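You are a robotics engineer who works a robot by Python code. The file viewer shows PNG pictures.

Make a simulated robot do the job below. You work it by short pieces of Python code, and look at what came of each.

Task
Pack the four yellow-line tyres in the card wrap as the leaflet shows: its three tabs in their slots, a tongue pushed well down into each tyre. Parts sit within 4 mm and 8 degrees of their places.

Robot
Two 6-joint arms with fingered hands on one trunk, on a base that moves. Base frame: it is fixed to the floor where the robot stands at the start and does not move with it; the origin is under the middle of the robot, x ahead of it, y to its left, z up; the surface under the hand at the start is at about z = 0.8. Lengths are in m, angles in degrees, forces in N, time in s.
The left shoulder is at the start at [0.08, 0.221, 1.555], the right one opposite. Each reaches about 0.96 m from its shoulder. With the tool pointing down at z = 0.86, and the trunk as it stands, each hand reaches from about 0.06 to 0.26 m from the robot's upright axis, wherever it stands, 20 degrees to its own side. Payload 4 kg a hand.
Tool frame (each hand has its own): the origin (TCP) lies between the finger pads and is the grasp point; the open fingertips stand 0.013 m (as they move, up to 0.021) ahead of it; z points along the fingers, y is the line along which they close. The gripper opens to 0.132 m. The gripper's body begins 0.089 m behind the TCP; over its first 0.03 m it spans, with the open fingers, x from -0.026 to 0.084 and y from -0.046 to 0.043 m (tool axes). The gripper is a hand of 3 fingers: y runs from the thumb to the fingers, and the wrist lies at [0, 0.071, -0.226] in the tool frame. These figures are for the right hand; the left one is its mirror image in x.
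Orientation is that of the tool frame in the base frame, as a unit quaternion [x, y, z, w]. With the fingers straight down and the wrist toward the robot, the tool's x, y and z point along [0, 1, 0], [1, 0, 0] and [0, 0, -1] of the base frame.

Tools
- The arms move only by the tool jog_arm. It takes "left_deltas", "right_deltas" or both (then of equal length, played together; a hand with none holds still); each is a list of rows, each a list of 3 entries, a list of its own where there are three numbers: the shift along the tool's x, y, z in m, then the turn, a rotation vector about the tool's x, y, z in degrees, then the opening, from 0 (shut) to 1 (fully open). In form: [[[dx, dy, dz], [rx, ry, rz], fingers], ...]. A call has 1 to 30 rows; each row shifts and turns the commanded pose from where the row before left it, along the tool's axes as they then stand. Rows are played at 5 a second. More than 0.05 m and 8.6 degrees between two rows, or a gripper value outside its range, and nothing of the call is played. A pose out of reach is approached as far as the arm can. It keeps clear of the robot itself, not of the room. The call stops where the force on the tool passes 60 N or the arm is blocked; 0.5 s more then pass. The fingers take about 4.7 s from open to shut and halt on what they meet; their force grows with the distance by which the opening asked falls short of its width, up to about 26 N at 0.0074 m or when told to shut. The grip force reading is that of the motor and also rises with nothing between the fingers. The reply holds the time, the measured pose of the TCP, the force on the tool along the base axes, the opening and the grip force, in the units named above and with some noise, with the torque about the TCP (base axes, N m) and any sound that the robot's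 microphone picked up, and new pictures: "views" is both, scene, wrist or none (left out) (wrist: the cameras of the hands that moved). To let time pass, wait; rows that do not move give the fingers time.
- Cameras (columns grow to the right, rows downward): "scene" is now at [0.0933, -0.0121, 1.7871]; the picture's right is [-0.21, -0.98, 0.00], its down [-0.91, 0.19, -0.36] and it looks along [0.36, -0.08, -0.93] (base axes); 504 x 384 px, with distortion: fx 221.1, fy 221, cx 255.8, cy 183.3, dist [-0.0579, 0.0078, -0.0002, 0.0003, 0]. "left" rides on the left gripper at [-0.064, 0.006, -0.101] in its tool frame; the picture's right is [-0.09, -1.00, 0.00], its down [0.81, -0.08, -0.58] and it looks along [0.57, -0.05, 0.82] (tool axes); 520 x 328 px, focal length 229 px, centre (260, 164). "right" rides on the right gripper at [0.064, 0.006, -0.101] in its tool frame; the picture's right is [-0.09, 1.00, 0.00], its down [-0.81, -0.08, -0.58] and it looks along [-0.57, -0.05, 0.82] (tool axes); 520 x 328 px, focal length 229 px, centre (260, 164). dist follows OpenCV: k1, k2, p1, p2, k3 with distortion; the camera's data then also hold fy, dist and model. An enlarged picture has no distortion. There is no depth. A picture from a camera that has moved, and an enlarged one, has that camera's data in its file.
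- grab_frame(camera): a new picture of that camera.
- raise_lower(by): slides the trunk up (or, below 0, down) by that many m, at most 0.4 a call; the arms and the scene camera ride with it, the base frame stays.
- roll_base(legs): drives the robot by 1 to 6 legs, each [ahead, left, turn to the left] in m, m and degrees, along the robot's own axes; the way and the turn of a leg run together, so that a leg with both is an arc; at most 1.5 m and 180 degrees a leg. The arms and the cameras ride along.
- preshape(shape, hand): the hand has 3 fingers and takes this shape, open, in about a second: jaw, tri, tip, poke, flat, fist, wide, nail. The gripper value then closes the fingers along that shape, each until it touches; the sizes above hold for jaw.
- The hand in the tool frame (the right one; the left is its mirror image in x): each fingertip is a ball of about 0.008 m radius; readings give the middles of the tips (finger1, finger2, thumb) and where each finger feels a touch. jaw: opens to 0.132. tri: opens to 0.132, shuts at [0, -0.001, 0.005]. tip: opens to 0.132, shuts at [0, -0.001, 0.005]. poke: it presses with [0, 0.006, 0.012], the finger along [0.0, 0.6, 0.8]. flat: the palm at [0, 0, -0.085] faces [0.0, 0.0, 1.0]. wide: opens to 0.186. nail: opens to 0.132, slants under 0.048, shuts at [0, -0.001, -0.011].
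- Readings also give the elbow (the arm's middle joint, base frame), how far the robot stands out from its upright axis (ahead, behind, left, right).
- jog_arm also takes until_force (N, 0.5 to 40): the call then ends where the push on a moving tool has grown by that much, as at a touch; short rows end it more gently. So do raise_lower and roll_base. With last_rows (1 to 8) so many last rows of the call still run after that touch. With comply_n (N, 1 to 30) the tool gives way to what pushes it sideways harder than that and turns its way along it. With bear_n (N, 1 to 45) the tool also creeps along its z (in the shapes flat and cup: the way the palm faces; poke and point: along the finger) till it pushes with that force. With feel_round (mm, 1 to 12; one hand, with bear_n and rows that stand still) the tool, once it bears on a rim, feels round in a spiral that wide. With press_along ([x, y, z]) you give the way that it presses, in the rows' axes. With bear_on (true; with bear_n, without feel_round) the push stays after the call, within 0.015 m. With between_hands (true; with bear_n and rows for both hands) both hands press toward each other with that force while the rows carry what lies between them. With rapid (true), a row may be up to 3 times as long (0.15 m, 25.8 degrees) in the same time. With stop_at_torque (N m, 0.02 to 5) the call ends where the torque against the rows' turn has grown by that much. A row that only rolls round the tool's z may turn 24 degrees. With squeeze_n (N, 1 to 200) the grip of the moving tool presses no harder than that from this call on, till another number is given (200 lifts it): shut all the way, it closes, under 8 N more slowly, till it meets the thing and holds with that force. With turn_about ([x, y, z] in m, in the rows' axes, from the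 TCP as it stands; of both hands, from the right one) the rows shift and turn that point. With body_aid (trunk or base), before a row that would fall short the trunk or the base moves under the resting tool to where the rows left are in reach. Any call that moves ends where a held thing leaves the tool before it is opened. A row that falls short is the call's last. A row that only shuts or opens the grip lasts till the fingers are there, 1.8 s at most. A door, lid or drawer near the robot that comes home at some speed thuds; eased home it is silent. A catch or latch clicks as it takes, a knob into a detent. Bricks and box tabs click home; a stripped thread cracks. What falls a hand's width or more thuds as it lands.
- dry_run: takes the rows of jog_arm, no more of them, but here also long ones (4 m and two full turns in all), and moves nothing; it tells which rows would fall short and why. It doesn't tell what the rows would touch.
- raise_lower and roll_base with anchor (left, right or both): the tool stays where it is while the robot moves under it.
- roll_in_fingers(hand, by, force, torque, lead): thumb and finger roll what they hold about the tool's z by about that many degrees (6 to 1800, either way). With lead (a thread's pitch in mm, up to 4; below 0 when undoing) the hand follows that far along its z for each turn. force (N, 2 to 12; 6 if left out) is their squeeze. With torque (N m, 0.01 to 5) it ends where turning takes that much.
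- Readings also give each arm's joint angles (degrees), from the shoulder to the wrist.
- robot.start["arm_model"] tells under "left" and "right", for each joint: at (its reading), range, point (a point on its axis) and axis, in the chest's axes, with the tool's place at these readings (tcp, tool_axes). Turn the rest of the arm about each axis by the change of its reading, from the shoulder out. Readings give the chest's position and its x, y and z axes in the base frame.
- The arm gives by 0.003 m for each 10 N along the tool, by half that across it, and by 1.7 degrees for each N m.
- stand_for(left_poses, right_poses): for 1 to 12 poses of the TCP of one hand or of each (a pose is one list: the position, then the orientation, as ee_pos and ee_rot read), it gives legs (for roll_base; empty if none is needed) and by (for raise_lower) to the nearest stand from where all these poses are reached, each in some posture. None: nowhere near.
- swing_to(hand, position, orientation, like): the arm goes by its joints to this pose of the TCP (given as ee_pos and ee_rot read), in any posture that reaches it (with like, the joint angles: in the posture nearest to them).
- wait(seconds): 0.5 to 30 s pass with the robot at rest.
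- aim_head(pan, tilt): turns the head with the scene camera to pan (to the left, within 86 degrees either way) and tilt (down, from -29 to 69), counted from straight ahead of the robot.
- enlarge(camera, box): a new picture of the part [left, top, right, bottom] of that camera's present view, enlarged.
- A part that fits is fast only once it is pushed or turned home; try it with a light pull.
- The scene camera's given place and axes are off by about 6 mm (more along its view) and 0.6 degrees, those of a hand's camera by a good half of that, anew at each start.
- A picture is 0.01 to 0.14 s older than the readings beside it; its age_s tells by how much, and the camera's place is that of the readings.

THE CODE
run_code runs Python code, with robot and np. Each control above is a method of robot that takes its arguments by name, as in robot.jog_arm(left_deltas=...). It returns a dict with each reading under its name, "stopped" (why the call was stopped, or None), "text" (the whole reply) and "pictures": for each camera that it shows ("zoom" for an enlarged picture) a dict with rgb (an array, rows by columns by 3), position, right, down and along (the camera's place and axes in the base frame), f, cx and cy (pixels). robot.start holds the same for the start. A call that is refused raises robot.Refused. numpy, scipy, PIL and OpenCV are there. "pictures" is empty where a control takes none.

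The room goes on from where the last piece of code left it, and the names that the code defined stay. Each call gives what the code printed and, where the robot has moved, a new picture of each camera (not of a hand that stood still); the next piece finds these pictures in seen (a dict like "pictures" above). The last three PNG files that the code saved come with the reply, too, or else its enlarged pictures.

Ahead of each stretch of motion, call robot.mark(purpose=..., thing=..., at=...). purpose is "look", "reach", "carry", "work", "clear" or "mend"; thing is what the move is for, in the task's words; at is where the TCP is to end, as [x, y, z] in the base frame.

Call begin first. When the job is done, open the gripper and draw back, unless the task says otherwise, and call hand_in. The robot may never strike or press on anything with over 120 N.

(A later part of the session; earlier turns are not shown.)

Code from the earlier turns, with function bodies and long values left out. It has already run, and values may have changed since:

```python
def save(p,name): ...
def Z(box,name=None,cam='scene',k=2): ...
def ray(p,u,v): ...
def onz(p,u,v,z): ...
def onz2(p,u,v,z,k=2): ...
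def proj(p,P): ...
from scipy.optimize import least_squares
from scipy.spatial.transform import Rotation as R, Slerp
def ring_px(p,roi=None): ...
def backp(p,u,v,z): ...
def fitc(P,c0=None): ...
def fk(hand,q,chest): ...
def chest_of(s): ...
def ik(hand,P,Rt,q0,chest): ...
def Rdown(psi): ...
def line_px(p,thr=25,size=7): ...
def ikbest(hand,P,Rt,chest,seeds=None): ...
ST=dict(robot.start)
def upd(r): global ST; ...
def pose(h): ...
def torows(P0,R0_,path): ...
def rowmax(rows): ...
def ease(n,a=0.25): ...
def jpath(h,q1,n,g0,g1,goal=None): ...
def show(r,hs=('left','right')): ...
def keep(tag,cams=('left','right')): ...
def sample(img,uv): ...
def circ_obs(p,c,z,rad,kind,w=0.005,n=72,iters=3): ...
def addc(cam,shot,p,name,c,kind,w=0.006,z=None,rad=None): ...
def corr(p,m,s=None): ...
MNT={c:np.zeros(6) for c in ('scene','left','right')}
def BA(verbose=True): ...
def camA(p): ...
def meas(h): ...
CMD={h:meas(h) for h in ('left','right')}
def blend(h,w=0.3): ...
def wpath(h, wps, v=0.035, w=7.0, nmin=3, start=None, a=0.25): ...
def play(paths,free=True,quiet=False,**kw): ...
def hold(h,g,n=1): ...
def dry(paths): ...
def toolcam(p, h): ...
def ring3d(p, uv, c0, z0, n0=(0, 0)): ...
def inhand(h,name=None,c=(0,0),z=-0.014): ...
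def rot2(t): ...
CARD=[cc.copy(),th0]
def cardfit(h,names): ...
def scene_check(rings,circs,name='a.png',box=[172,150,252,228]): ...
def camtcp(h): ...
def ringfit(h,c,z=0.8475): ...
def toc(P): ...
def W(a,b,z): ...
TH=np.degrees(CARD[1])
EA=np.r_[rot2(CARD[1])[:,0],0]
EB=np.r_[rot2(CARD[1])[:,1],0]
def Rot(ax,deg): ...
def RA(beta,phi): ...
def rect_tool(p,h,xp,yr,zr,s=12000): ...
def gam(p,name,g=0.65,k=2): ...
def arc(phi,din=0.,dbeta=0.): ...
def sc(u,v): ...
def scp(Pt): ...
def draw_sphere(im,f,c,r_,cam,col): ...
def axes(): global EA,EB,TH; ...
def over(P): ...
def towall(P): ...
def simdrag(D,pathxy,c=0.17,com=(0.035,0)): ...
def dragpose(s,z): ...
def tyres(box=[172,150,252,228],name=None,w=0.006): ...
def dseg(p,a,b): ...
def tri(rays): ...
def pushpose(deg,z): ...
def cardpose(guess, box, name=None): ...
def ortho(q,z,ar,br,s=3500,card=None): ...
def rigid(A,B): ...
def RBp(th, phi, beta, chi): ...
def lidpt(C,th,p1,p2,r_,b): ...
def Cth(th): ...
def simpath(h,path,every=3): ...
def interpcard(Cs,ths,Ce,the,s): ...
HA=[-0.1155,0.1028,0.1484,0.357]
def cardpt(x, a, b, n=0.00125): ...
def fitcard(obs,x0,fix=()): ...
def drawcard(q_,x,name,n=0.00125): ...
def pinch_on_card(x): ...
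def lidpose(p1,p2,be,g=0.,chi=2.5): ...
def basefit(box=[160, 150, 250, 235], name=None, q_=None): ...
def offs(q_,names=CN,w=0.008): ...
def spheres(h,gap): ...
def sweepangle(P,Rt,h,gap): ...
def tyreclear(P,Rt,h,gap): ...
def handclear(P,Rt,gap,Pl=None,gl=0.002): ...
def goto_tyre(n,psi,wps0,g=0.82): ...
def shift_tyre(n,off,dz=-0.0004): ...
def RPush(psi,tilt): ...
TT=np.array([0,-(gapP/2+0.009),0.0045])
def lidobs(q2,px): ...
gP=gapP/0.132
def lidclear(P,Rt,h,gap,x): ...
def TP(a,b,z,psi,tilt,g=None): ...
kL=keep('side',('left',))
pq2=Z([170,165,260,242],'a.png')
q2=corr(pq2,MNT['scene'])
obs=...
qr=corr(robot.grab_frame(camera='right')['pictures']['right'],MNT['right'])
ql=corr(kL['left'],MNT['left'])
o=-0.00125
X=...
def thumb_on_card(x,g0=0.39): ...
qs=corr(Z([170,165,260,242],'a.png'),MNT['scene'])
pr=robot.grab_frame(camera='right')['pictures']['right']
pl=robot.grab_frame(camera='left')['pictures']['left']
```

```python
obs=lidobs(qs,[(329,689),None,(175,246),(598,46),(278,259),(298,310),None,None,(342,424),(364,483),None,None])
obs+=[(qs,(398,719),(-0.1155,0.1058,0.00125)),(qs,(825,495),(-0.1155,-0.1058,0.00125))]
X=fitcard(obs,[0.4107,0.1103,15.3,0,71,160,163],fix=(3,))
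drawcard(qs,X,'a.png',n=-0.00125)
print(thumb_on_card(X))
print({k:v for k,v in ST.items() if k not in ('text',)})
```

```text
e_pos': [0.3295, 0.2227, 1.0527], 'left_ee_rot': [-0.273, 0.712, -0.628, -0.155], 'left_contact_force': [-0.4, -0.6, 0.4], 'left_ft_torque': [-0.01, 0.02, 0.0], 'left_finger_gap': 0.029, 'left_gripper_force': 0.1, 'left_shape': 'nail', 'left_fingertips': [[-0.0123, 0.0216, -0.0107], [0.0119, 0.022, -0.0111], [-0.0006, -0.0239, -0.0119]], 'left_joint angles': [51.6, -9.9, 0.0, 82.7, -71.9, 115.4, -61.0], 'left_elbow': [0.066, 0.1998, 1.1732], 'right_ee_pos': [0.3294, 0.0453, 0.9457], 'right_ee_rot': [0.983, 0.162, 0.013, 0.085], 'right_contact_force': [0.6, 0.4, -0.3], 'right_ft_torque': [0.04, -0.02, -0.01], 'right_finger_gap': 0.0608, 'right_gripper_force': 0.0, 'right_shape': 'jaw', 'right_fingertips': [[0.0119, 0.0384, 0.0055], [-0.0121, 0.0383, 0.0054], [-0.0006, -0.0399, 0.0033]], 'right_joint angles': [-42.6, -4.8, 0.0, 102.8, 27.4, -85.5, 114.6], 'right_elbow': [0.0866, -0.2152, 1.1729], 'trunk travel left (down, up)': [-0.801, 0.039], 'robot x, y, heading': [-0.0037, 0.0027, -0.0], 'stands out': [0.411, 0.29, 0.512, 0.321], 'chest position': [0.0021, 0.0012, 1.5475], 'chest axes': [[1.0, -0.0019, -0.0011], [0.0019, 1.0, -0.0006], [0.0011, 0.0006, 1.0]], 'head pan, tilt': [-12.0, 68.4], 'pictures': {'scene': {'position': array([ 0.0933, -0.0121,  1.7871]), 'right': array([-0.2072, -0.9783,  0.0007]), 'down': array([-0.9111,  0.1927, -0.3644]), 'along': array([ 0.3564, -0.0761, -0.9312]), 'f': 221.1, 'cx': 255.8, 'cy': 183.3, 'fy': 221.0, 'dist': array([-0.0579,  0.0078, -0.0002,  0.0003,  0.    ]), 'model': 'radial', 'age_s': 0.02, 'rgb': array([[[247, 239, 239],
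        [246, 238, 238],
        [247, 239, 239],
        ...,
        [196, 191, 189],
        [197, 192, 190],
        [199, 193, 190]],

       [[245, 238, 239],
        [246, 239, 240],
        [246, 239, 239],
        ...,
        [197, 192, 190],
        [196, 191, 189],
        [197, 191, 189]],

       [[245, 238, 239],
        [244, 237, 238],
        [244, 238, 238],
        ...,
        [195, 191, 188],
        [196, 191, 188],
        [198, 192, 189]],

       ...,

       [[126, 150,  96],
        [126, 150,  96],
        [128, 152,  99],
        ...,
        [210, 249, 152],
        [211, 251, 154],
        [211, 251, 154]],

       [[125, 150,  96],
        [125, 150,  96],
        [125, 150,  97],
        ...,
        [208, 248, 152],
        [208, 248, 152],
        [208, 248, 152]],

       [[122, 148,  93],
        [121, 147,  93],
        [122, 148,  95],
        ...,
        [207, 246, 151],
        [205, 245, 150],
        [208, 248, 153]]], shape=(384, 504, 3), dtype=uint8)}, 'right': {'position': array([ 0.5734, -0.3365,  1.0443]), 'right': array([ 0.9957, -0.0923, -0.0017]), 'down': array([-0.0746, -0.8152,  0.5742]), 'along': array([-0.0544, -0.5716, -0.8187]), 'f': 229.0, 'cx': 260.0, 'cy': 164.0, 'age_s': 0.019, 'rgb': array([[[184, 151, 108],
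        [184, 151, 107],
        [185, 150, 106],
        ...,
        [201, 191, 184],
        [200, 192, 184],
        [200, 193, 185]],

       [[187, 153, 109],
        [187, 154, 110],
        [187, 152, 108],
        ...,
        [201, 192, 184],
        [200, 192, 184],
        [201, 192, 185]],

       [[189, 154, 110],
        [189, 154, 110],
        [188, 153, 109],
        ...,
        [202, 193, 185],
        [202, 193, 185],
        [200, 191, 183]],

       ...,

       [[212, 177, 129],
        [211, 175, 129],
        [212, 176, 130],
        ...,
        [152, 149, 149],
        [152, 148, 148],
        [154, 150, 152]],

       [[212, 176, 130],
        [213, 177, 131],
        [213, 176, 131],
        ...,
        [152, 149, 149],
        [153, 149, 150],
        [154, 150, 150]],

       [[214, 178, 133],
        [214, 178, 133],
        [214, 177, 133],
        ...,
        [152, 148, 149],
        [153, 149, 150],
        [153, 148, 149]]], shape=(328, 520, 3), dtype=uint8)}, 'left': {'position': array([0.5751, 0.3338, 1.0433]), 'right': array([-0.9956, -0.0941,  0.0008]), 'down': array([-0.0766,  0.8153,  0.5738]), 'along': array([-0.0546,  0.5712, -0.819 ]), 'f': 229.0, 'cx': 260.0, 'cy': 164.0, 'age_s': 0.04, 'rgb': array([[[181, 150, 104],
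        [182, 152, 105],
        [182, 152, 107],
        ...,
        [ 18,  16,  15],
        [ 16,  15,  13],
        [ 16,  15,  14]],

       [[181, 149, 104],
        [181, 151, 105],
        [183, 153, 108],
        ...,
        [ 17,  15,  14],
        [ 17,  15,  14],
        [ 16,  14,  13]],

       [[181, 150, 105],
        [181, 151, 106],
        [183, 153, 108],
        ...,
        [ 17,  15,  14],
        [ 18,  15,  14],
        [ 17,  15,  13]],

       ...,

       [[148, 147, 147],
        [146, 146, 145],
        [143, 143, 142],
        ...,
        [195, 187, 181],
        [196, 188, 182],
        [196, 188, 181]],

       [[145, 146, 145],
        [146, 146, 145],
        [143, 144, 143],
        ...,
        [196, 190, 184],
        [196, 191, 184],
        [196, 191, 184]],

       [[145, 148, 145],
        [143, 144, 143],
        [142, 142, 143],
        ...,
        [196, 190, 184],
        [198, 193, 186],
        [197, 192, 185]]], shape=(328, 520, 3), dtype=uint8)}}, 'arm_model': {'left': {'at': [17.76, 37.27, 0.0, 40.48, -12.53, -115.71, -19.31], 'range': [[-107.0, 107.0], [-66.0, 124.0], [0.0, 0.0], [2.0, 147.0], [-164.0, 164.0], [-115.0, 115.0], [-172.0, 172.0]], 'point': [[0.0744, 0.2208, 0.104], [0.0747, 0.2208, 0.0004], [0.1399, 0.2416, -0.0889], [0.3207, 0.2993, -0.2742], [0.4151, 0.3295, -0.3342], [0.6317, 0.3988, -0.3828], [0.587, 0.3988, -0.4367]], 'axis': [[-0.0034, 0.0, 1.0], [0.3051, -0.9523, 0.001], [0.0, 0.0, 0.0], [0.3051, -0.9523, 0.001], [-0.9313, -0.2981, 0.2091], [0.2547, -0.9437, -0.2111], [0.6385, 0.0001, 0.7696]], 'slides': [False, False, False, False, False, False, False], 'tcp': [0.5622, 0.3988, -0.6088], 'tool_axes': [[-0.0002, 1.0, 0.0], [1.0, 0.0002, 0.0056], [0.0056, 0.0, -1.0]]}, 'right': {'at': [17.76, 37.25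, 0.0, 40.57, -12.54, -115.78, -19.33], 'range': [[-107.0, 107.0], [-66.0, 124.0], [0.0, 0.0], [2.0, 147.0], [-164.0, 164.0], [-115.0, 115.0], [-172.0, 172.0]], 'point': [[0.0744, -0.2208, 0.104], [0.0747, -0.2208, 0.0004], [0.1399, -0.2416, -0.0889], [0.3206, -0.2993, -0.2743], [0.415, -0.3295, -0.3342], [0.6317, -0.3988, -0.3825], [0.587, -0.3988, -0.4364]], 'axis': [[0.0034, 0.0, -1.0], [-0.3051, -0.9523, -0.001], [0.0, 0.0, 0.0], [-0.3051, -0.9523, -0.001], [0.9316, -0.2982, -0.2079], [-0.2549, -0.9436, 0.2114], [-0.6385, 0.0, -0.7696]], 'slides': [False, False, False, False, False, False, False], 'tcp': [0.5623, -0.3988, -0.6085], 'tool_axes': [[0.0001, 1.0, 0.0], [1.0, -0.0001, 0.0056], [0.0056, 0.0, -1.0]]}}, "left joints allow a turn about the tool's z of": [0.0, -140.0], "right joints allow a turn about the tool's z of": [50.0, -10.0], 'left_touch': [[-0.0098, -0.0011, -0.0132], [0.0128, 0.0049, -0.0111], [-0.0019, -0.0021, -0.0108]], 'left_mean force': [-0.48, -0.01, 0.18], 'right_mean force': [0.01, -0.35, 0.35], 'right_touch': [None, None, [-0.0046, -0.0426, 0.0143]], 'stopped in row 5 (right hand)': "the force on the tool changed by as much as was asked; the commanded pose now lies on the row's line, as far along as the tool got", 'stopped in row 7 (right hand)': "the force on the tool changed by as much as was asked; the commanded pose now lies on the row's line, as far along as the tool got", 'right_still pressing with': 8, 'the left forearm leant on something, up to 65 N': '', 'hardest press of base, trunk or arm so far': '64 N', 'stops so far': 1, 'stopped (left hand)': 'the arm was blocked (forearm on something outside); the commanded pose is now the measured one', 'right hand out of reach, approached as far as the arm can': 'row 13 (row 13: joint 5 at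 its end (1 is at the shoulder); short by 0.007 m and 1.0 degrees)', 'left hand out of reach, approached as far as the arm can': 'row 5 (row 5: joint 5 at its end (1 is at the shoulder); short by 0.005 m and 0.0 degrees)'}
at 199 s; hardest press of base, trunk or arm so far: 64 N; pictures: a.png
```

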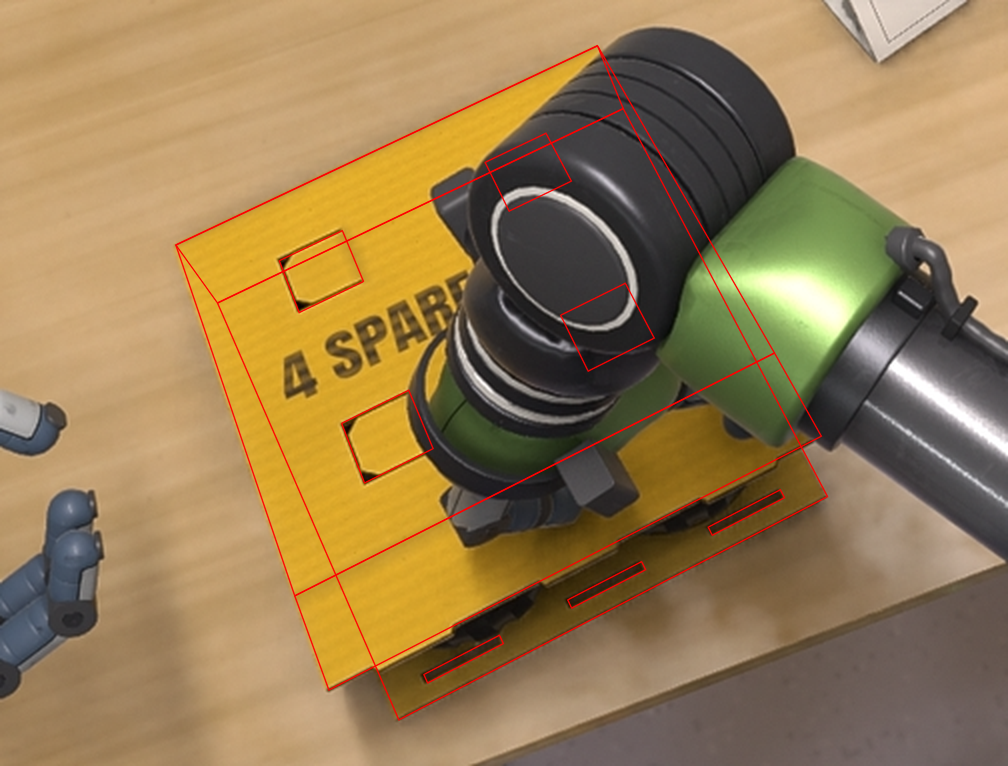

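```python
print(X, thumb_on_card(X))
Pth=CMD['right'][0]+CMD['right'][1]@TT; print(toc(Pth),Pth[2])
tc=CMD['right'][0]+CMD['right'][1]@np.array([-0.0046,-0.0426,0.0143]); print(toc(tc),tc[2])
for d in (0,5,10,15,20):
    x=X.copy(); x[4:]+=d
    P=cardpt(x,0.386,0,-0.0115); print(d,x[4:].round(1),toc(P).round(4),P[2].round(4), 'cr3',toc(cardpt(x,0.357,0,0)).round(4),cardpt(x,0.357,0,0)[2].round(4))
```

```text
[  0.4109   0.11    15.322    0.      72.6183 159.8595 164.3179] [ 0.381  -0.0042 -0.0126]
[-0.0985 -0.0046] 0.9354532078361437
[-0.1032 -0.0031] 0.9251859608555829
0 [ 72.6 159.9 164.3] [-0.1036 -0.0004] 0.9357 cr3 [-0.0788 -0.0004] 0.9168
5 [ 77.6 164.9 169.3] [-0.1145 -0.0004] 0.9171 cr3 [-0.0882 -0.0004] 0.9005
10 [ 82.6 169.9 174.3] [-0.1238 -0.0004] 0.8977 cr3 [-0.0961 -0.0004] 0.8834
15 [ 87.6 174.9 179.3] [-0.1313 -0.0004] 0.8775 cr3 [-0.1025 -0.0004] 0.8657
20 [ 92.6 179.9 184.3] [-0.1371 -0.0004] 0.8568 cr3 [-0.1073 -0.0004] 0.8475
at 199 s; hardest press of base, trunk or arm so far: 64 N; pictures: none, as the robot has not moved
```

```python
CARD[:]=[np.array([0.4107,0.1101]),np.radians(15.3)]; axes()
def xd(d,fl=0):
    x=X.copy(); x[4:]+=d; x[6]+=fl; return x
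def TPw(P,psi,tilt,g=None): ab=toc(P); return TP(ab[0],ab[1],P[2],psi,tilt,g)
wr=[]
for s in (0.25,0.5,0.75,1):
    wr.append(TPw(cardpt(xd(19*s),0.381+0.006*s,-0.004*(1-s),-0.0126+0.0015*s),-71+86.3*s,10+22*s))
pR=wpath('right',wr,v=0.012,w=6.)
print(len(pR)); qr=simpath('right',pR)
RL=Rdown(101.1)
PL0,RL0=CMD['left']
sl=Slerp([0,1],R.from_matrix([RL0,RL]))
wl=[(W(0.02,0.125,1.01),sl(0.4).as_matrix(),0.55),(W(0.115,0.05,0.94),sl(0.85).as_matrix(),0.95),(W(0.135,0.005,0.885),RL,1.0),(W(0.127,0,0.8425),RL,1.0)]
pL=wpath('left',wl,v=0.03,w=7.)
print(len(pL)); ql=simpath('left',pL,2)
n=max(len(pL),len(pR))
for i in range(0,n,2):
    a_=pR[min(i,len(pR)-1)]; b_=pL[min(i,len(pL)-1)]
    x=xd(19*ease(len(pR))[min(i,len(pR)-1)])
    print(i,handclear(a_[0],a_[1],0.06,(b_[0],b_[1]),b_[2]*0.132)[0],lidclear(b_[0],b_[1],'left',b_[2]*0.132,x)[0],lidclear(a_[0],a_[1],'right',0.06,x)[:2])
```

```text
20
0 [0.329 0.044 0.946] [-43.  -5. 103.  28. -86. 114.] 0.0 dq 1 wrist [0.336 0.017 1.181] elbow [ 0.083 -0.215  1.171]
3 [0.329 0.046 0.941] [-44.  -4. 101.  27. -89. 107.] 0.0 dq 3 wrist [0.335 0.029 1.177] elbow [ 0.088 -0.21   1.171]
6 [0.328 0.052 0.93 ] [-47.  -2.  98.  24. -94.  94.] 0.0 dq 5 wrist [0.328 0.05  1.167] elbow [ 0.094 -0.202  1.172]
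9 [0.325 0.06  0.918] [-51.  -2.  95.  19. -97.  81.] 0.0 dq 5 wrist [0.31  0.068 1.155] elbow [ 0.094 -0.2    1.172]
12 [0.32  0.069 0.905] [-55.  -3.  94.  14. -97.  66.] 0.0 dq 5 wrist [0.285 0.075 1.14 ] elbow [ 0.088 -0.205  1.171]
15 [0.313 0.077 0.892] [-58.  -5.  94.   8. -95.  52.] 0.0 dq 5 wrist [0.26  0.072 1.124] elbow [ 0.079 -0.217  1.171]
18 [0.308 0.081 0.885] [-59.  -6.  93.   6. -93.  45.] 0.0 dq 2 wrist [0.249 0.068 1.115] elbow [ 0.075 -0.224  1.171]
19 [0.308 0.082 0.885] [-59.  -7.  93.   6. -93.  44.] 0.0 dq 1 wrist [0.248 0.067 1.114] elbow [ 0.075 -0.225  1.171]
20
0 [0.331 0.223 1.053] [ 51. -10.  83. -72. 115. -61.] 1.3 dq 1 wrist [0.26  0.448 1.037] elbow [0.061 0.201 1.172]
1 [0.334 0.225 1.051] [ 51.  -9.  84. -74. 115. -62.] 1.6 dq 1 wrist [0.265 0.451 1.042] elbow [0.064 0.204 1.171]
2 [0.34  0.228 1.047] [ 50.  -8.  84. -76. 115. -63.] 1.7 dq 2 wrist [0.274 0.455 1.05 ] elbow [0.067 0.208 1.171]
3 [0.348 0.231 1.042] [ 49.  -7.  85. -79. 115. -65.] 1.0 dq 3 wrist [0.288 0.459 1.062] elbow [0.072 0.215 1.171]
4 [0.359 0.234 1.034] [ 47.  -6.  86. -83. 115. -68.] 0.0 dq 4 wrist [0.307 0.462 1.075] elbow [0.079 0.222 1.171]
6 [0.387 0.236 1.016] [ 41.  -3.  88. -93. 112. -73.] 0.0 dq 5 wrist [0.348 0.452 1.105] elbow [0.092 0.233 1.171]
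8 [0.422 0.232 0.996] [  33.   -0.   89. -103.  107.  -78.] 0.0 dq 5 wrist [0.394 0.426 1.129] elbow [0.107 0.241 1.172]
10 [0.464 0.215 0.973] [  23.    3.   89. -114.  100.  -81.] 0.0 dq 6 wrist [0.443 0.378 1.145] elbow [0.128 0.243 1.175]
12 [0.502 0.193 0.946] [  13.    6.   85. -126.   92.  -83.] 0.0 dq 6 wrist [0.486 0.316 1.149] elbow [0.152 0.239 1.179]
14 [0.533 0.163 0.908] [   4.   10.   77. -136.   83.  -85.] 0.0 dq 5 wrist [0.517 0.249 1.129] elbow [0.178 0.228 1.184]
16 [0.539 0.147 0.869] [  -1.   12.   69. -139.   75.  -87.] 0.0 dq 4 wrist [0.522 0.216 1.096] elbow [0.191 0.22  1.188]
18 [0.534 0.144 0.846] [  -1.   12.   64. -139.   72.  -90.] 0.0 dq 2 wrist [0.517 0.213 1.072] elbow [0.194 0.219 1.189]
19 [0.533 0.144 0.842] [  -1.   12.   64. -139.   71.  -90.] 0.0 dq 1 wrist [0.516 0.213 1.069] elbow [0.194 0.219 1.189]
0 (np.float64(0.101), 'body', 'f') (np.float64(0.1069), 'fd') [(np.float64(0.0026), 't'), (np.float64(0.0136), 'f')]
2 (np.float64(0.106), 'body', 't') (np.float64(0.1069), 'f') [(np.float64(0.0025), 't'), (np.float64(0.0167), 'f')]
4 (np.float64(0.092), 'cam', 't') (np.float64(0.1058), 'f') [(np.float64(0.0025), 't'), (np.float64(0.0197), 'td')]
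6 (np.float64(0.079), 'cam', 't') (np.float64(0.1027), 'f') [(np.float64(0.0024), 't'), (np.float64(0.0187), 'td')]
8 (np.float64(0.095), 'cam', 't') (np.float64(0.0974), 'f') [(np.float64(0.0022), 't'), (np.float64(0.0177), 'td')]
10 (np.float64(0.14), 'cam', 'box') (np.float64(0.086), 'f') [(np.float64(0.002), 't'), (np.float64(0.017), 'td')]
12 (np.float64(0.153), 'fd', 't') (np.float64(0.0694), 'f') [(np.float64(0.0018), 't'), (np.float64(0.0164), 'td')]
14 (np.float64(0.151), 'fp', 'box') (np.float64(0.045), 'f') [(np.float64(0.0016), 't'), (np.float64(0.016), 'td')]
16 (np.float64(0.144), 'fp', 'box') (np.float64(0.0198), 'f') [(np.float64(0.0014), 't'), (np.float64(0.0157), 'td')]
18 (np.float64(0.139), 'fd', 'box') (np.float64(0.0097), 'f') [(np.float64(0.0014), 't'), (np.float64(0.0156), 'td')]
at 199 s; hardest press of base, trunk or arm so far: 64 N; pictures: none, as the robot has not moved
```

```python
wl=[(W(0.025,0.105,1.005),sl(0.4).as_matrix(),0.5),(W(0.115,0.042,0.94),sl(0.85).as_matrix(),0.85),(W(0.135,0.005,0.885),RL,1.0),(W(0.127,0,0.8425),RL,1.0)]
pL=wpath('left',wl,v=0.026,w=6.5)
print(len(pL)); ql=simpath('left',pL,30)
robot.mark(purpose='work',thing='lid of the card wrap',at=[float(v) for v in pR[-1][0]])
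r=play({'right':pR,'left':pL})
print(r['text'][:1500])
qs=corr(Z([170,165,260,242],'a.png'),MNT['scene'])
pr=robot.grab_frame(camera='right')['pictures']['right']; gam(pr,'b.png')
pl=robot.grab_frame(camera='left')['pictures']['left']; gam(pl,'c.png')
```

```text
21
0 [0.331 0.222 1.053] [ 51. -10.  83. -72. 115. -61.] 0.9 dq 0 wrist [0.26  0.447 1.036] elbow [0.061 0.201 1.172]
20 [0.533 0.144 0.842] [  -1.   12.   64. -139.   71.  -90.] 0.0 dq 0 wrist [0.516 0.213 1.069] elbow [0.194 0.219 1.189]
t 203.6 stopped None
right [0.3077 0.0827 0.886 ] y [0.8168 0.2307 0.5288] z [ 0.5111  0.1361 -0.8487] F [-0.6, -0.6, 0.3] gap 0.06 grip 0.1 q [-59.8, -6.6, 0.0, 93.7, 5.3, -93.0, 44.3]
left [0.5347 0.1432 0.8434] y [-0.1951  0.9808  0.004 ] z [-0.0004  0.004  -1.    ] F [0.8, -0.8, -0.1] gap 0.1319 grip 0.0 q [-1.1, 11.9, 0.0, 64.4, -138.8, 71.5, -89.5]
left joints allow a turn about the tool's z of [80.0, -50.0]
right joints allow a turn about the tool's z of [100.0, -230.0]
hardest press of base, trunk or arm so far 64 N
stops so far 1
time_s: 203.6
left_ee_pos: [0.5347, 0.1432, 0.8434]
left_ee_rot: [-0.098, 0.995, 0.002, 0.0]
left_contact_force: [0.8, -0.8, -0.1]
left_ft_torque: [0.01, 0.02, 0.01]
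left_finger_gap: 0.1319
left_gripper_force: 0.0
left_shape: nail
left_fingertips: [[-0.0114, 0.0737, 0.005], [0.0125, 0.0743, 0.0061], [0.0005, -0.0755, 0.0042]]
left_joint angles: [-1.1, 11.9, 0.0, 64.4, -138.8, 71.5, -89.5]
left_elbow: [0.1967, 0.2177, 1.1884]
right_ee_pos: [0.3077, 0.0827, 0.886]
right_ee_rot: [0.581, 0.766, 0.217, 0.169]
right_contact_force: [-0.6, -0.6, 0.3]
right_ft_torque: [0.02, -0.01, 0.0]
right_finger_gap: 0.06
right_gripper_force: 0.1
right_shape: jaw
right_fingertips: [[0.0119, 0.0384, 0.0055], [-0.0121, 0.0383, 0.0054], [0.0, -0.0386, 0.0035]]
right_joint angles: [-59.8, -6.6, 0.0, 93.7, 5.3, -93.0, 44.3]
right_elbow: [0.0777, -0.2276, 1.1714]
left joints allow a turn about the tool's z of: [80.0, -50.0]
right joints allow a turn about the tool's z of: [100.0, -230.0]
trunk travel left (down, up): [-0.801, 0.039]
robot x, y, heading: [-0.0037, 0.0027, -0.0]
stands out: [0.621, 0.29, 0.295, 0.318]
chest position: [0.0047, -0.0001, 1.5484]
chest axes: [[1.0, -0.002, -0.0016], [0.002, 1.0, -0.0004], [0.0016, 0.0004, 1.0]]
head pan, tilt: [-12.0, 68.4]
hardest press of base, trunk or arm so far: 64 N
stops so far: 1
at 204 s; hardest press of base, trunk or arm so far: 64 N; pictures: scene, right, left, a.png, b.png, c.png
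```

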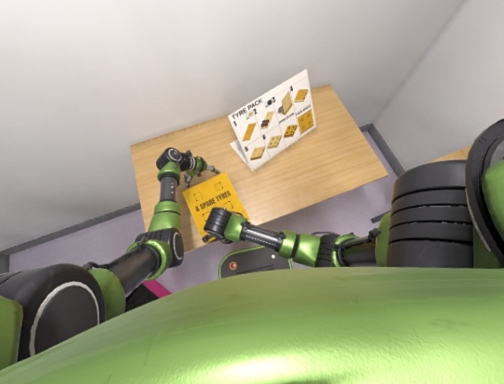

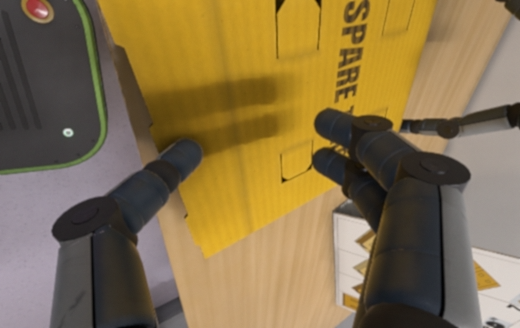

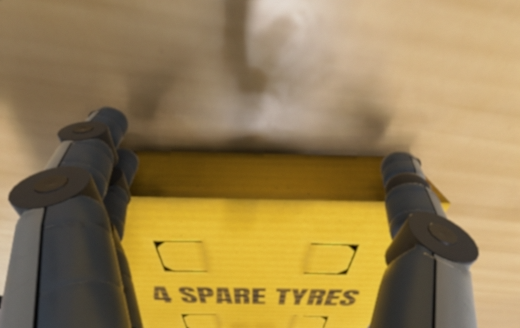

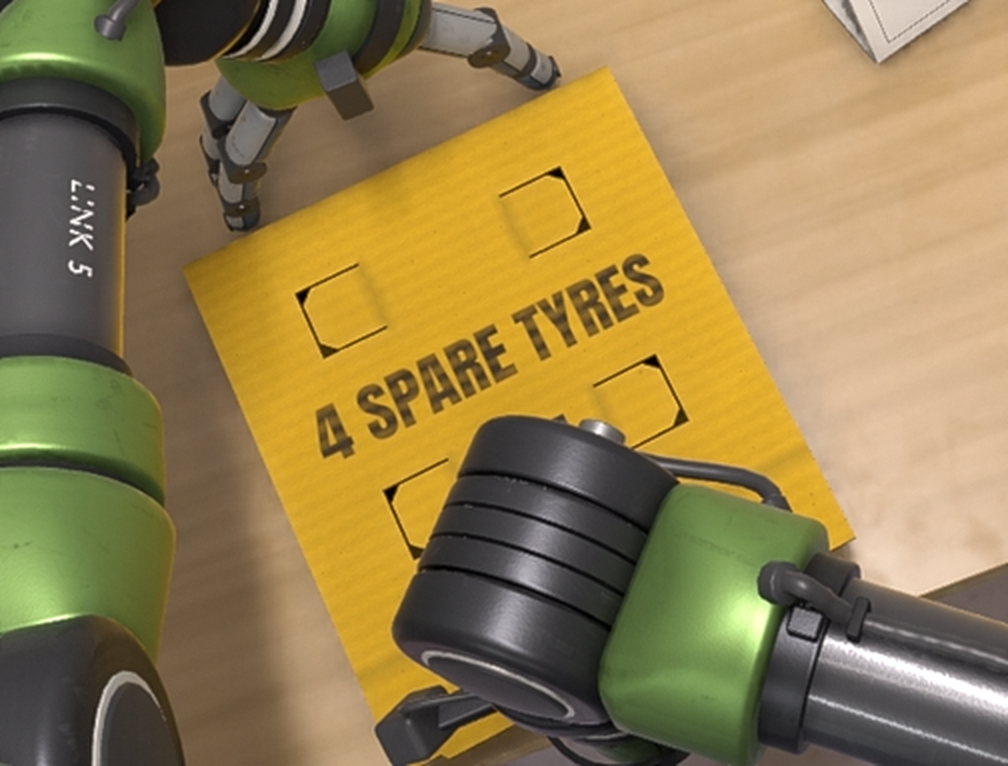

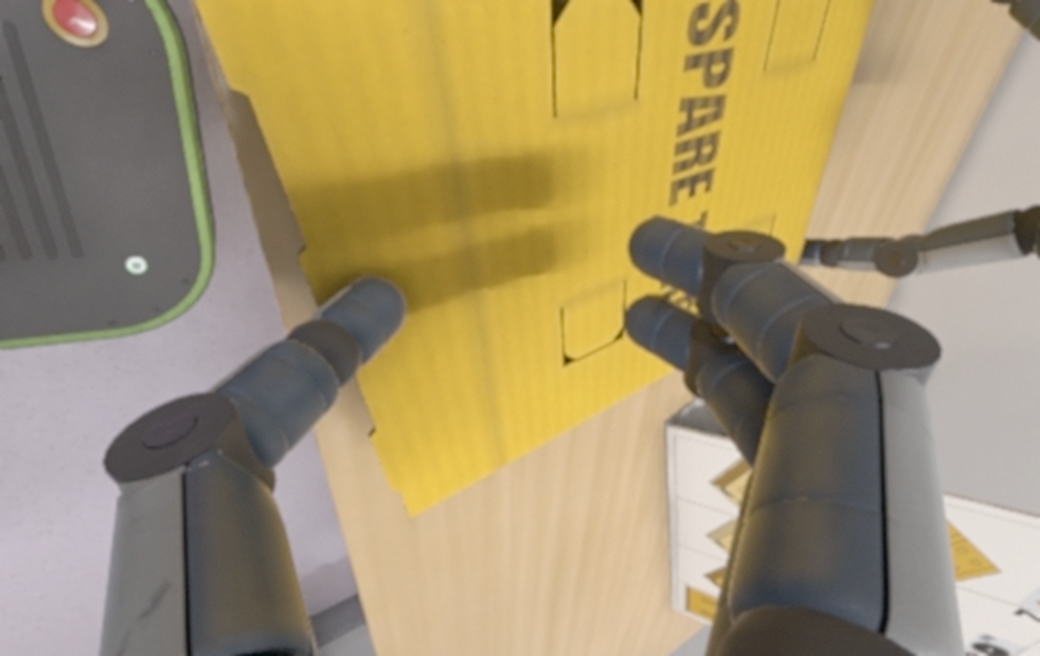

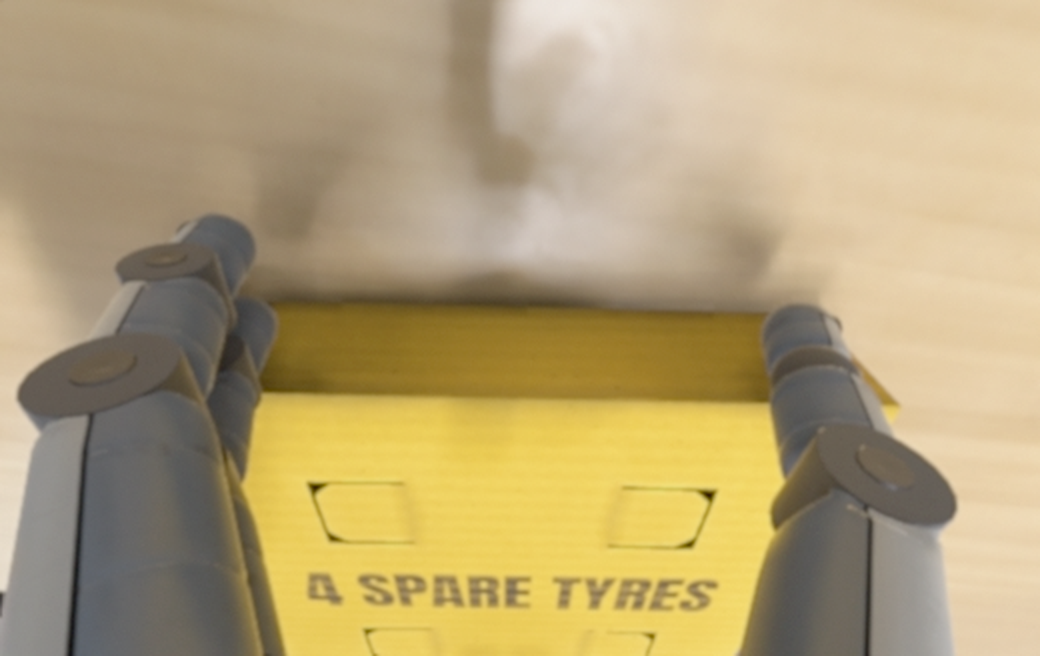

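```python
obs=lidobs(qs,[None,(855,538),(184,271),(608,66),(296,294),(324,358),(559,167),(591,230),(383,490),(414,558),(656,355),(689,421)])
X=fitcard(obs,[0.4107,0.1101,15.3,0,90,179,183],fix=(0,1,2,3))
X2=fitcard(obs,X,fix=(3,4))
qL=corr(pl,MNT['left']); qR=corr(pr,MNT['right'])
drawcard(qL,X,'c.png',n=-0.00125); drawcard(qR,X,'b.png',n=-0.00125)
for uv,z in (((280,303),0.801),((765,313),0.801),((262,393),0.8475),((770,402),0.8475),((899,406),0.8475),((307,484),0.849),((717,490),0.849)):
    print(uv,toc(onz2(qL,*uv,z)))
print(thumb_on_card(X))
P,Rt=meas('left')
for t_ in ST['left_fingertips']: print(toc(P+Rt@t_),(P+Rt@t_)[2])
```

```text
fit [  0.4107   0.1101  15.3      0.      88.0945 177.916  184.7441] max res mm 1.73
fit [  0.4107   0.1103  15.2612   0.      88.0945 177.9994 182.7829] max res mm 1.77
(280, 303) [0.1052 0.0844]
(765, 313) [ 0.105  -0.0895]
(262, 393) [0.1055 0.0691]
(770, 402) [ 0.1057 -0.0706]
(899, 406) [ 0.105  -0.1066]
(307, 484) [0.0676 0.0656]
(717, 490) [ 0.0682 -0.0654]
[ 0.3899 -0.0002 -0.0091]
[0.145  0.0717] 0.8392366792849775
[0.1212 0.074 ] 0.8381365290681404
[ 0.1227 -0.0763] 0.8395583638262668
at 204 s; hardest press of base, trunk or arm so far: 64 N; pictures: c.png, b.png
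```

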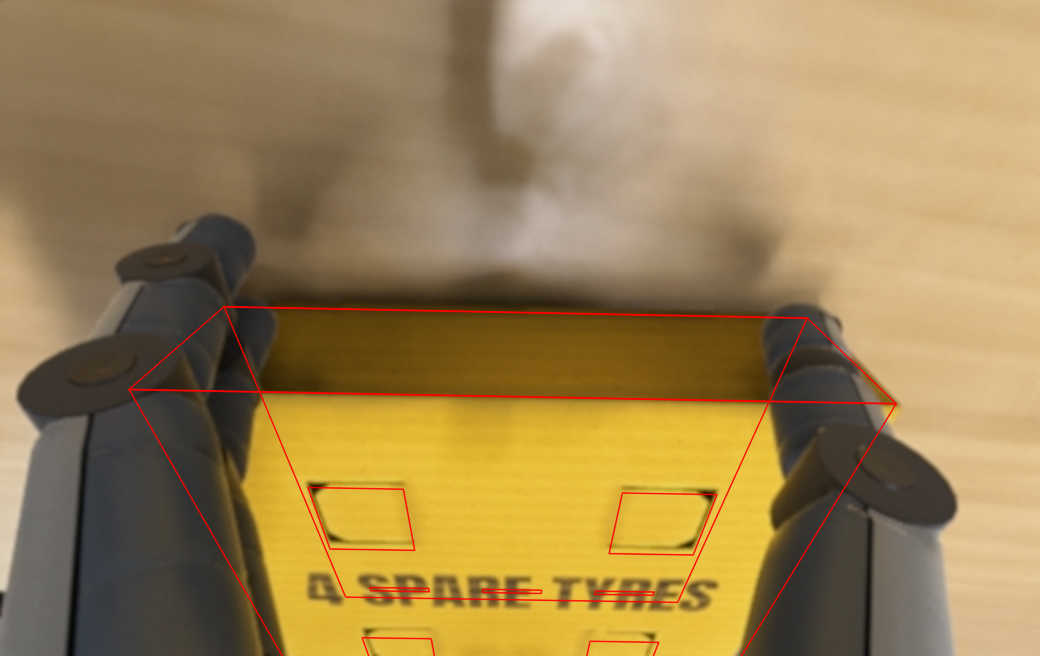

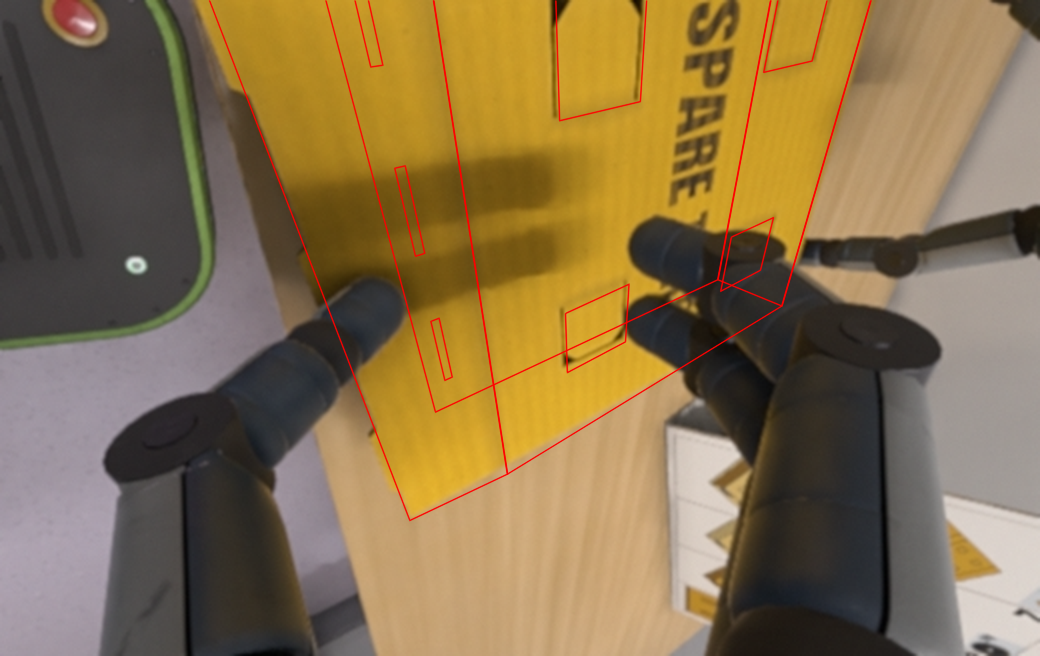

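```python
def arc(th,L=0.031,n=0.0112,h=(-0.105,0.8457),dz=0,tilt=32):
    t=np.radians(th); return TP(h[0]-L*np.cos(t)-n*np.sin(t),0,h[1]+dz-L*np.sin(t)+n*np.cos(t),15.3,tilt)
pR=wpath('right',[arc(t) for t in (12,24,36,48,62)],v=0.005)
pL=wpath('left',[(CMD['left'][0]-0.008*np.r_[EA[:2],0],RL,1.0)],v=0.003,nmin=4)
print(len(pR),len(pL),EA)
robot.mark(purpose='work',thing='flap of the card wrap',at=[float(v) for v in pR[-1][0]])
r=play({'right':pR+[pR[-1]]*3,'left':pL})
def look3():
    global qs,qL,qR
    qs=corr(Z([170,170,260,247],'a.png'),MNT['scene'])
    pr=robot.grab_frame(camera='right')['pictures']['right']; gam(pr,'b.png'); qR=corr(pr,MNT['right'])
    pl=robot.grab_frame(camera='left')['pictures']['left']; gam(pl,'c.png'); qL=corr(pl,MNT['left'])
look3()
```

```text
11 4 [0.9646 0.2639 0.    ]
t 206.9 stopped None
right [0.3141 0.0847 0.8489] y [0.8215 0.2301 0.5217] z [ 0.504   0.1348 -0.8531] F [-3.0, -0.4, 2.0] gap 0.0615 grip 0.0 q [-58.8, -4.4, 0.0, 85.2, 5.5, -87.1, 42.8]
left [0.5273 0.1431 0.8426] y [-0.1951  0.9808  0.0038] z [ 0.0016  0.0042 -1.    ] F [1.8, -0.3, -0.7] gap 0.1319 grip 0.1 q [-1.3, 10.7, 0.0, 65.8, -138.8, 71.5, -89.2]
left_mean force [0.97, 0.41, -0.24]
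left_touch [None, [0.0184, 0.0721, -0.001], [0.0084, -0.0729, 0.0001]]
right_mean force [-3.0, 0.05, 3.41]
right_touch [None, None, [0.0018, -0.0421, 0.0132]]
left joints allow a turn about the tool's z of [80.0, -50.0]
right joints allow a turn about the tool's z of [100.0, -230.0]
hardest press of base, trunk or arm so far 64 N
stops so far 1
at 207 s; hardest press of base, trunk or arm so far: 64 N; pictures: scene, right, left, a.png, b.png, c.png
```

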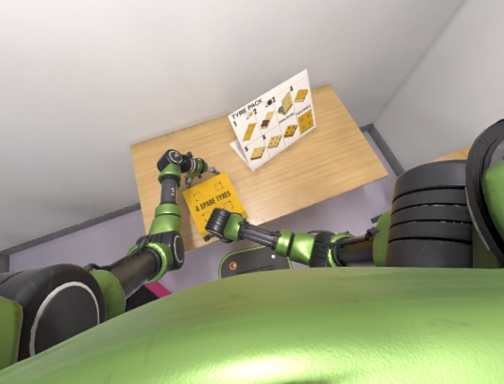

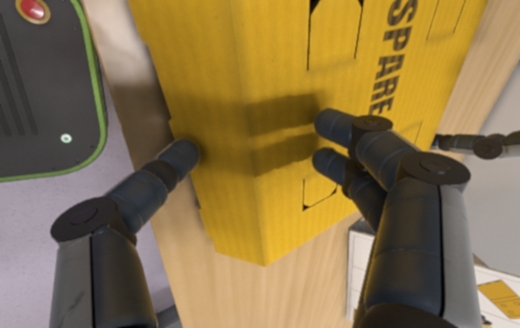

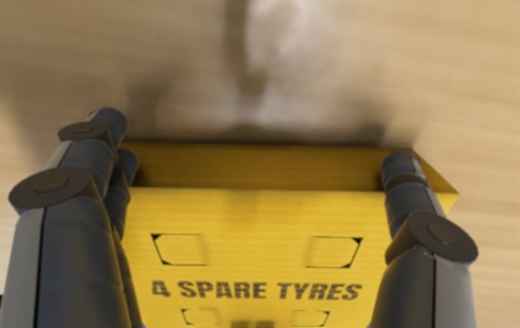

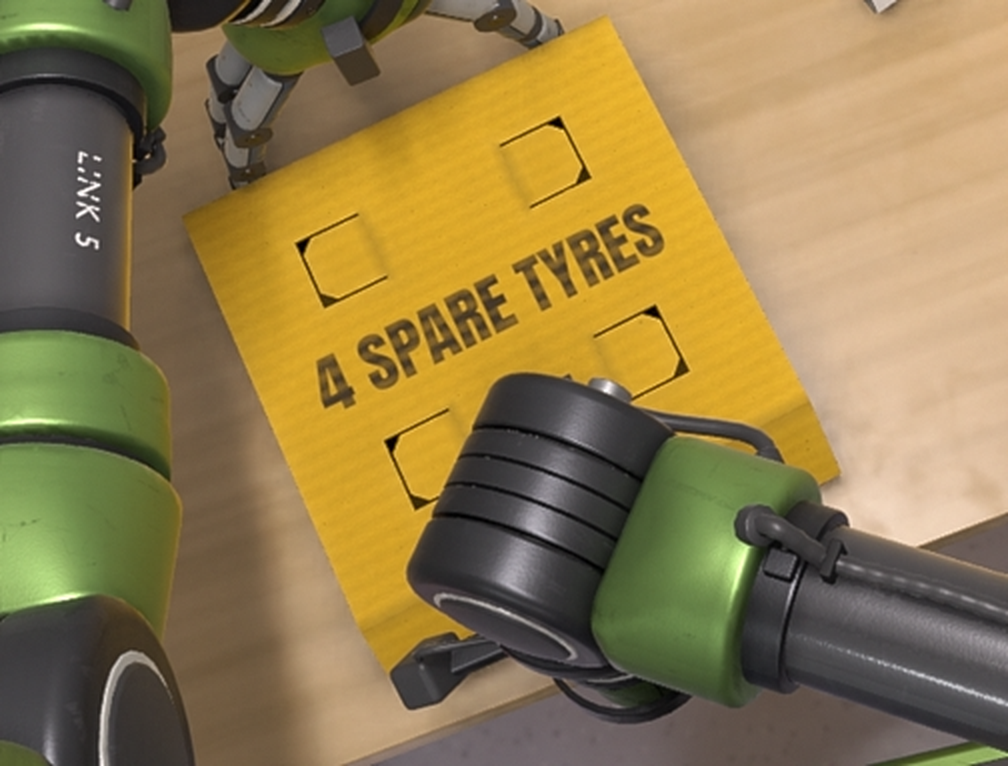

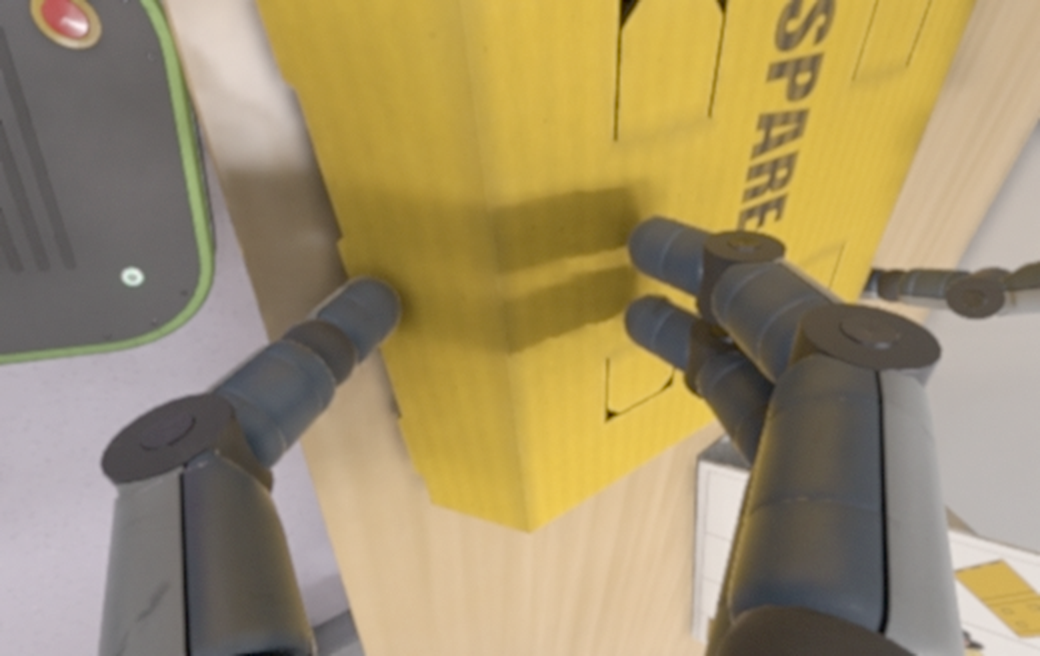

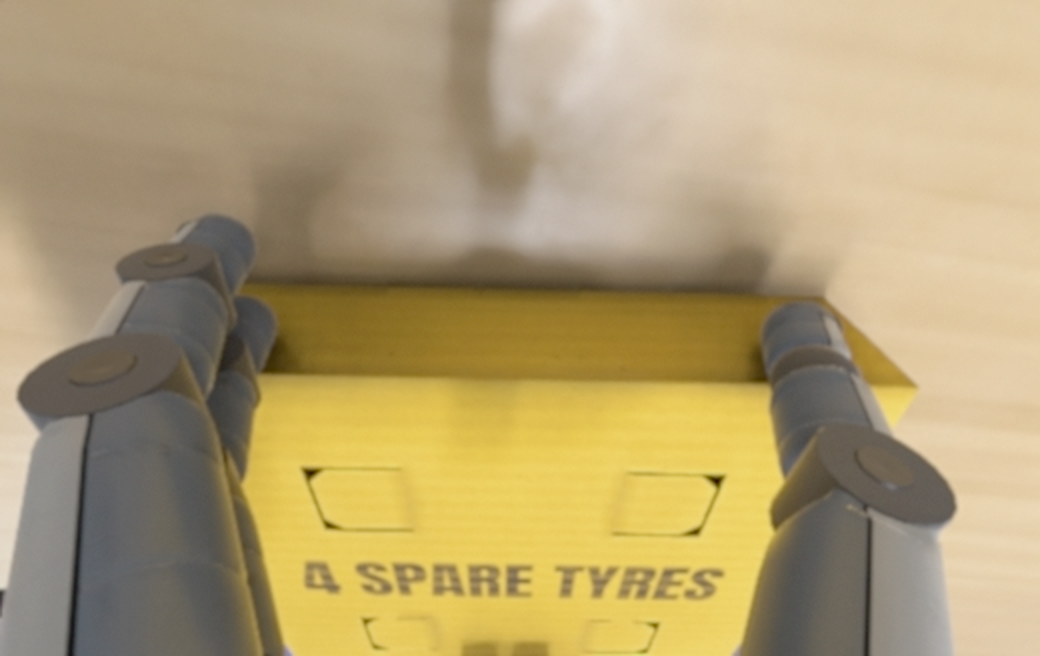

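```python
obs=lidobs(qs,[None,(841,477),(183,216),(607,15),(296,243),(324,308),(559,117),(591,180),(385,440),(416,510),(657,306),(690,372)])
X=fitcard(obs,[0.4107,0.1101,15.3,0,90,179,235],fix=(0,1,2,3))
def onb(q_,u,v,b):
    d=q_['along']+q_['right']*((u/2-.25)-q_['cx'])/q_['f']+q_['down']*((v/2-.25)-q_['cy'])/q_['f']
    eb=np.r_[EB[:2],0]; t=(b-toc(q_['position'])[1])/(d@eb); P=q_['position']+t*d; return np.r_[toc(P)[0],P[2]]
e_=onb(qR,433,504,-.1058); c_=onb(qR,531,532,-.1058); print('end',e_,'cr3',c_,np.degrees(np.arctan2(*(c_-e_)[::-1])),np.linalg.norm(c_-e_))
print('mid tab',onb(qR,337,240,.0155),'right tab',onb(qR,397,420,-.0545),'left tab',onb(qR,288,82,.0545))
for uv,z in (((280,284),0.801),((822,298),0.801),((262,374),0.8475),((770,384),0.8475),((917,386),0.8475),((302,468),0.8483),((726,476),0.8483)):
    print(uv,toc(onz2(qL,*uv,z)))
P,Rt=meas('right')
for t_ in ST['right_fingertips']: print(toc(P+Rt@t_),(P+Rt@t_)[2])
print(toc(qR['position']),qR['position'][2])
drawcard(qR,X,'b.png',n=-0.00125)
```

```text
fit [  0.4107   0.1101  15.3      0.      86.2858 180.3682 229.4747] max res mm 1.06
end [-0.1306  0.8135] cr3 [-0.1026  0.8479] 50.85167072012839 0.044319824689630326
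mid tab [-0.1328  0.809 ] right tab [-0.1333  0.8114] left tab [-0.1312  0.8038]
(280, 284) [0.1054 0.0818]
(822, 298) [ 0.1042 -0.1054]
(262, 374) [0.1054 0.0663]
(770, 384) [ 0.1052 -0.0664]
(917, 386) [ 0.1055 -0.105 ]
(302, 468) [0.0683 0.065 ]
(726, 476) [ 0.0681 -0.0649]
[-0.0647  0.0126] 0.8644745019401427
[-0.0648 -0.0114] 0.8646450925122101
[-0.1328  0.0001] 0.8245250728989361
[-0.1473  0.065 ] 0.9401272923595775
at 207 s; hardest press of base, trunk or arm so far: 64 N; pictures: b.png
```

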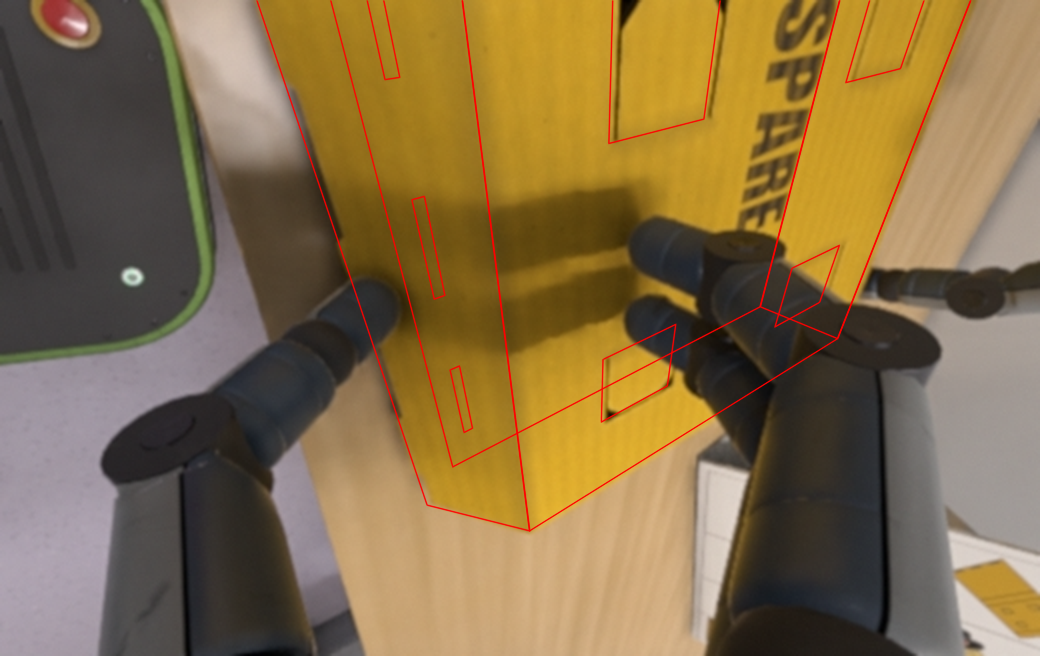

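```python
def T2(a,z,tilt=32): return TP(a+0.0035,0,z-0.0003,15.3,tilt)
pR=wpath('right',[T2(-0.1285,0.8212),T2(-0.125,0.820),T2(-0.1235,0.8225),T2(-0.122,0.826)],v=0.0025)
print(len(pR))
robot.mark(purpose='work',thing='flap of the card wrap',at=[float(v) for v in pR[-1][0]])
r=play({'right':pR+[pR[-1]]*3})
look3()
def tips(h):
    P,Rt=meas(h)
    for t_ in ST[h+'_fingertips']: print(h,toc(P+Rt@t_),(P+Rt@t_)[2].round(4))
tips('right')
```

```text
9
t 209.5 stopped None
right [0.3227 0.0865 0.8497] y [0.8207 0.2284 0.5237] z [ 0.5061  0.1346 -0.8519] F [-5.8, -0.5, -0.7] gap 0.0604 grip 0.0 q [-57.7, -3.5, 0.0, 84.4, 5.4, -87.1, 41.7]
left_mean force [5.59, 1.63, -0.28]
left_touch [None, [0.0184, 0.0722, -0.0021], [0.0084, -0.0734, -0.0023]]
right_mean force [-5.9, -1.09, -0.54]
right_touch [None, None, [-0.0002, -0.035, 0.0097]]
right joints allow a turn about the tool's z of [100.0, -230.0]
hardest press of base, trunk or arm so far 64 N
stops so far 1
right [-0.0553  0.0119] 0.865
right [-0.0554 -0.0121] 0.8651
right [-0.1217  0.0002] 0.8259
at 210 s; hardest press of base, trunk or arm so far: 64 N; pictures: scene, right, a.png, b.png, c.png
```

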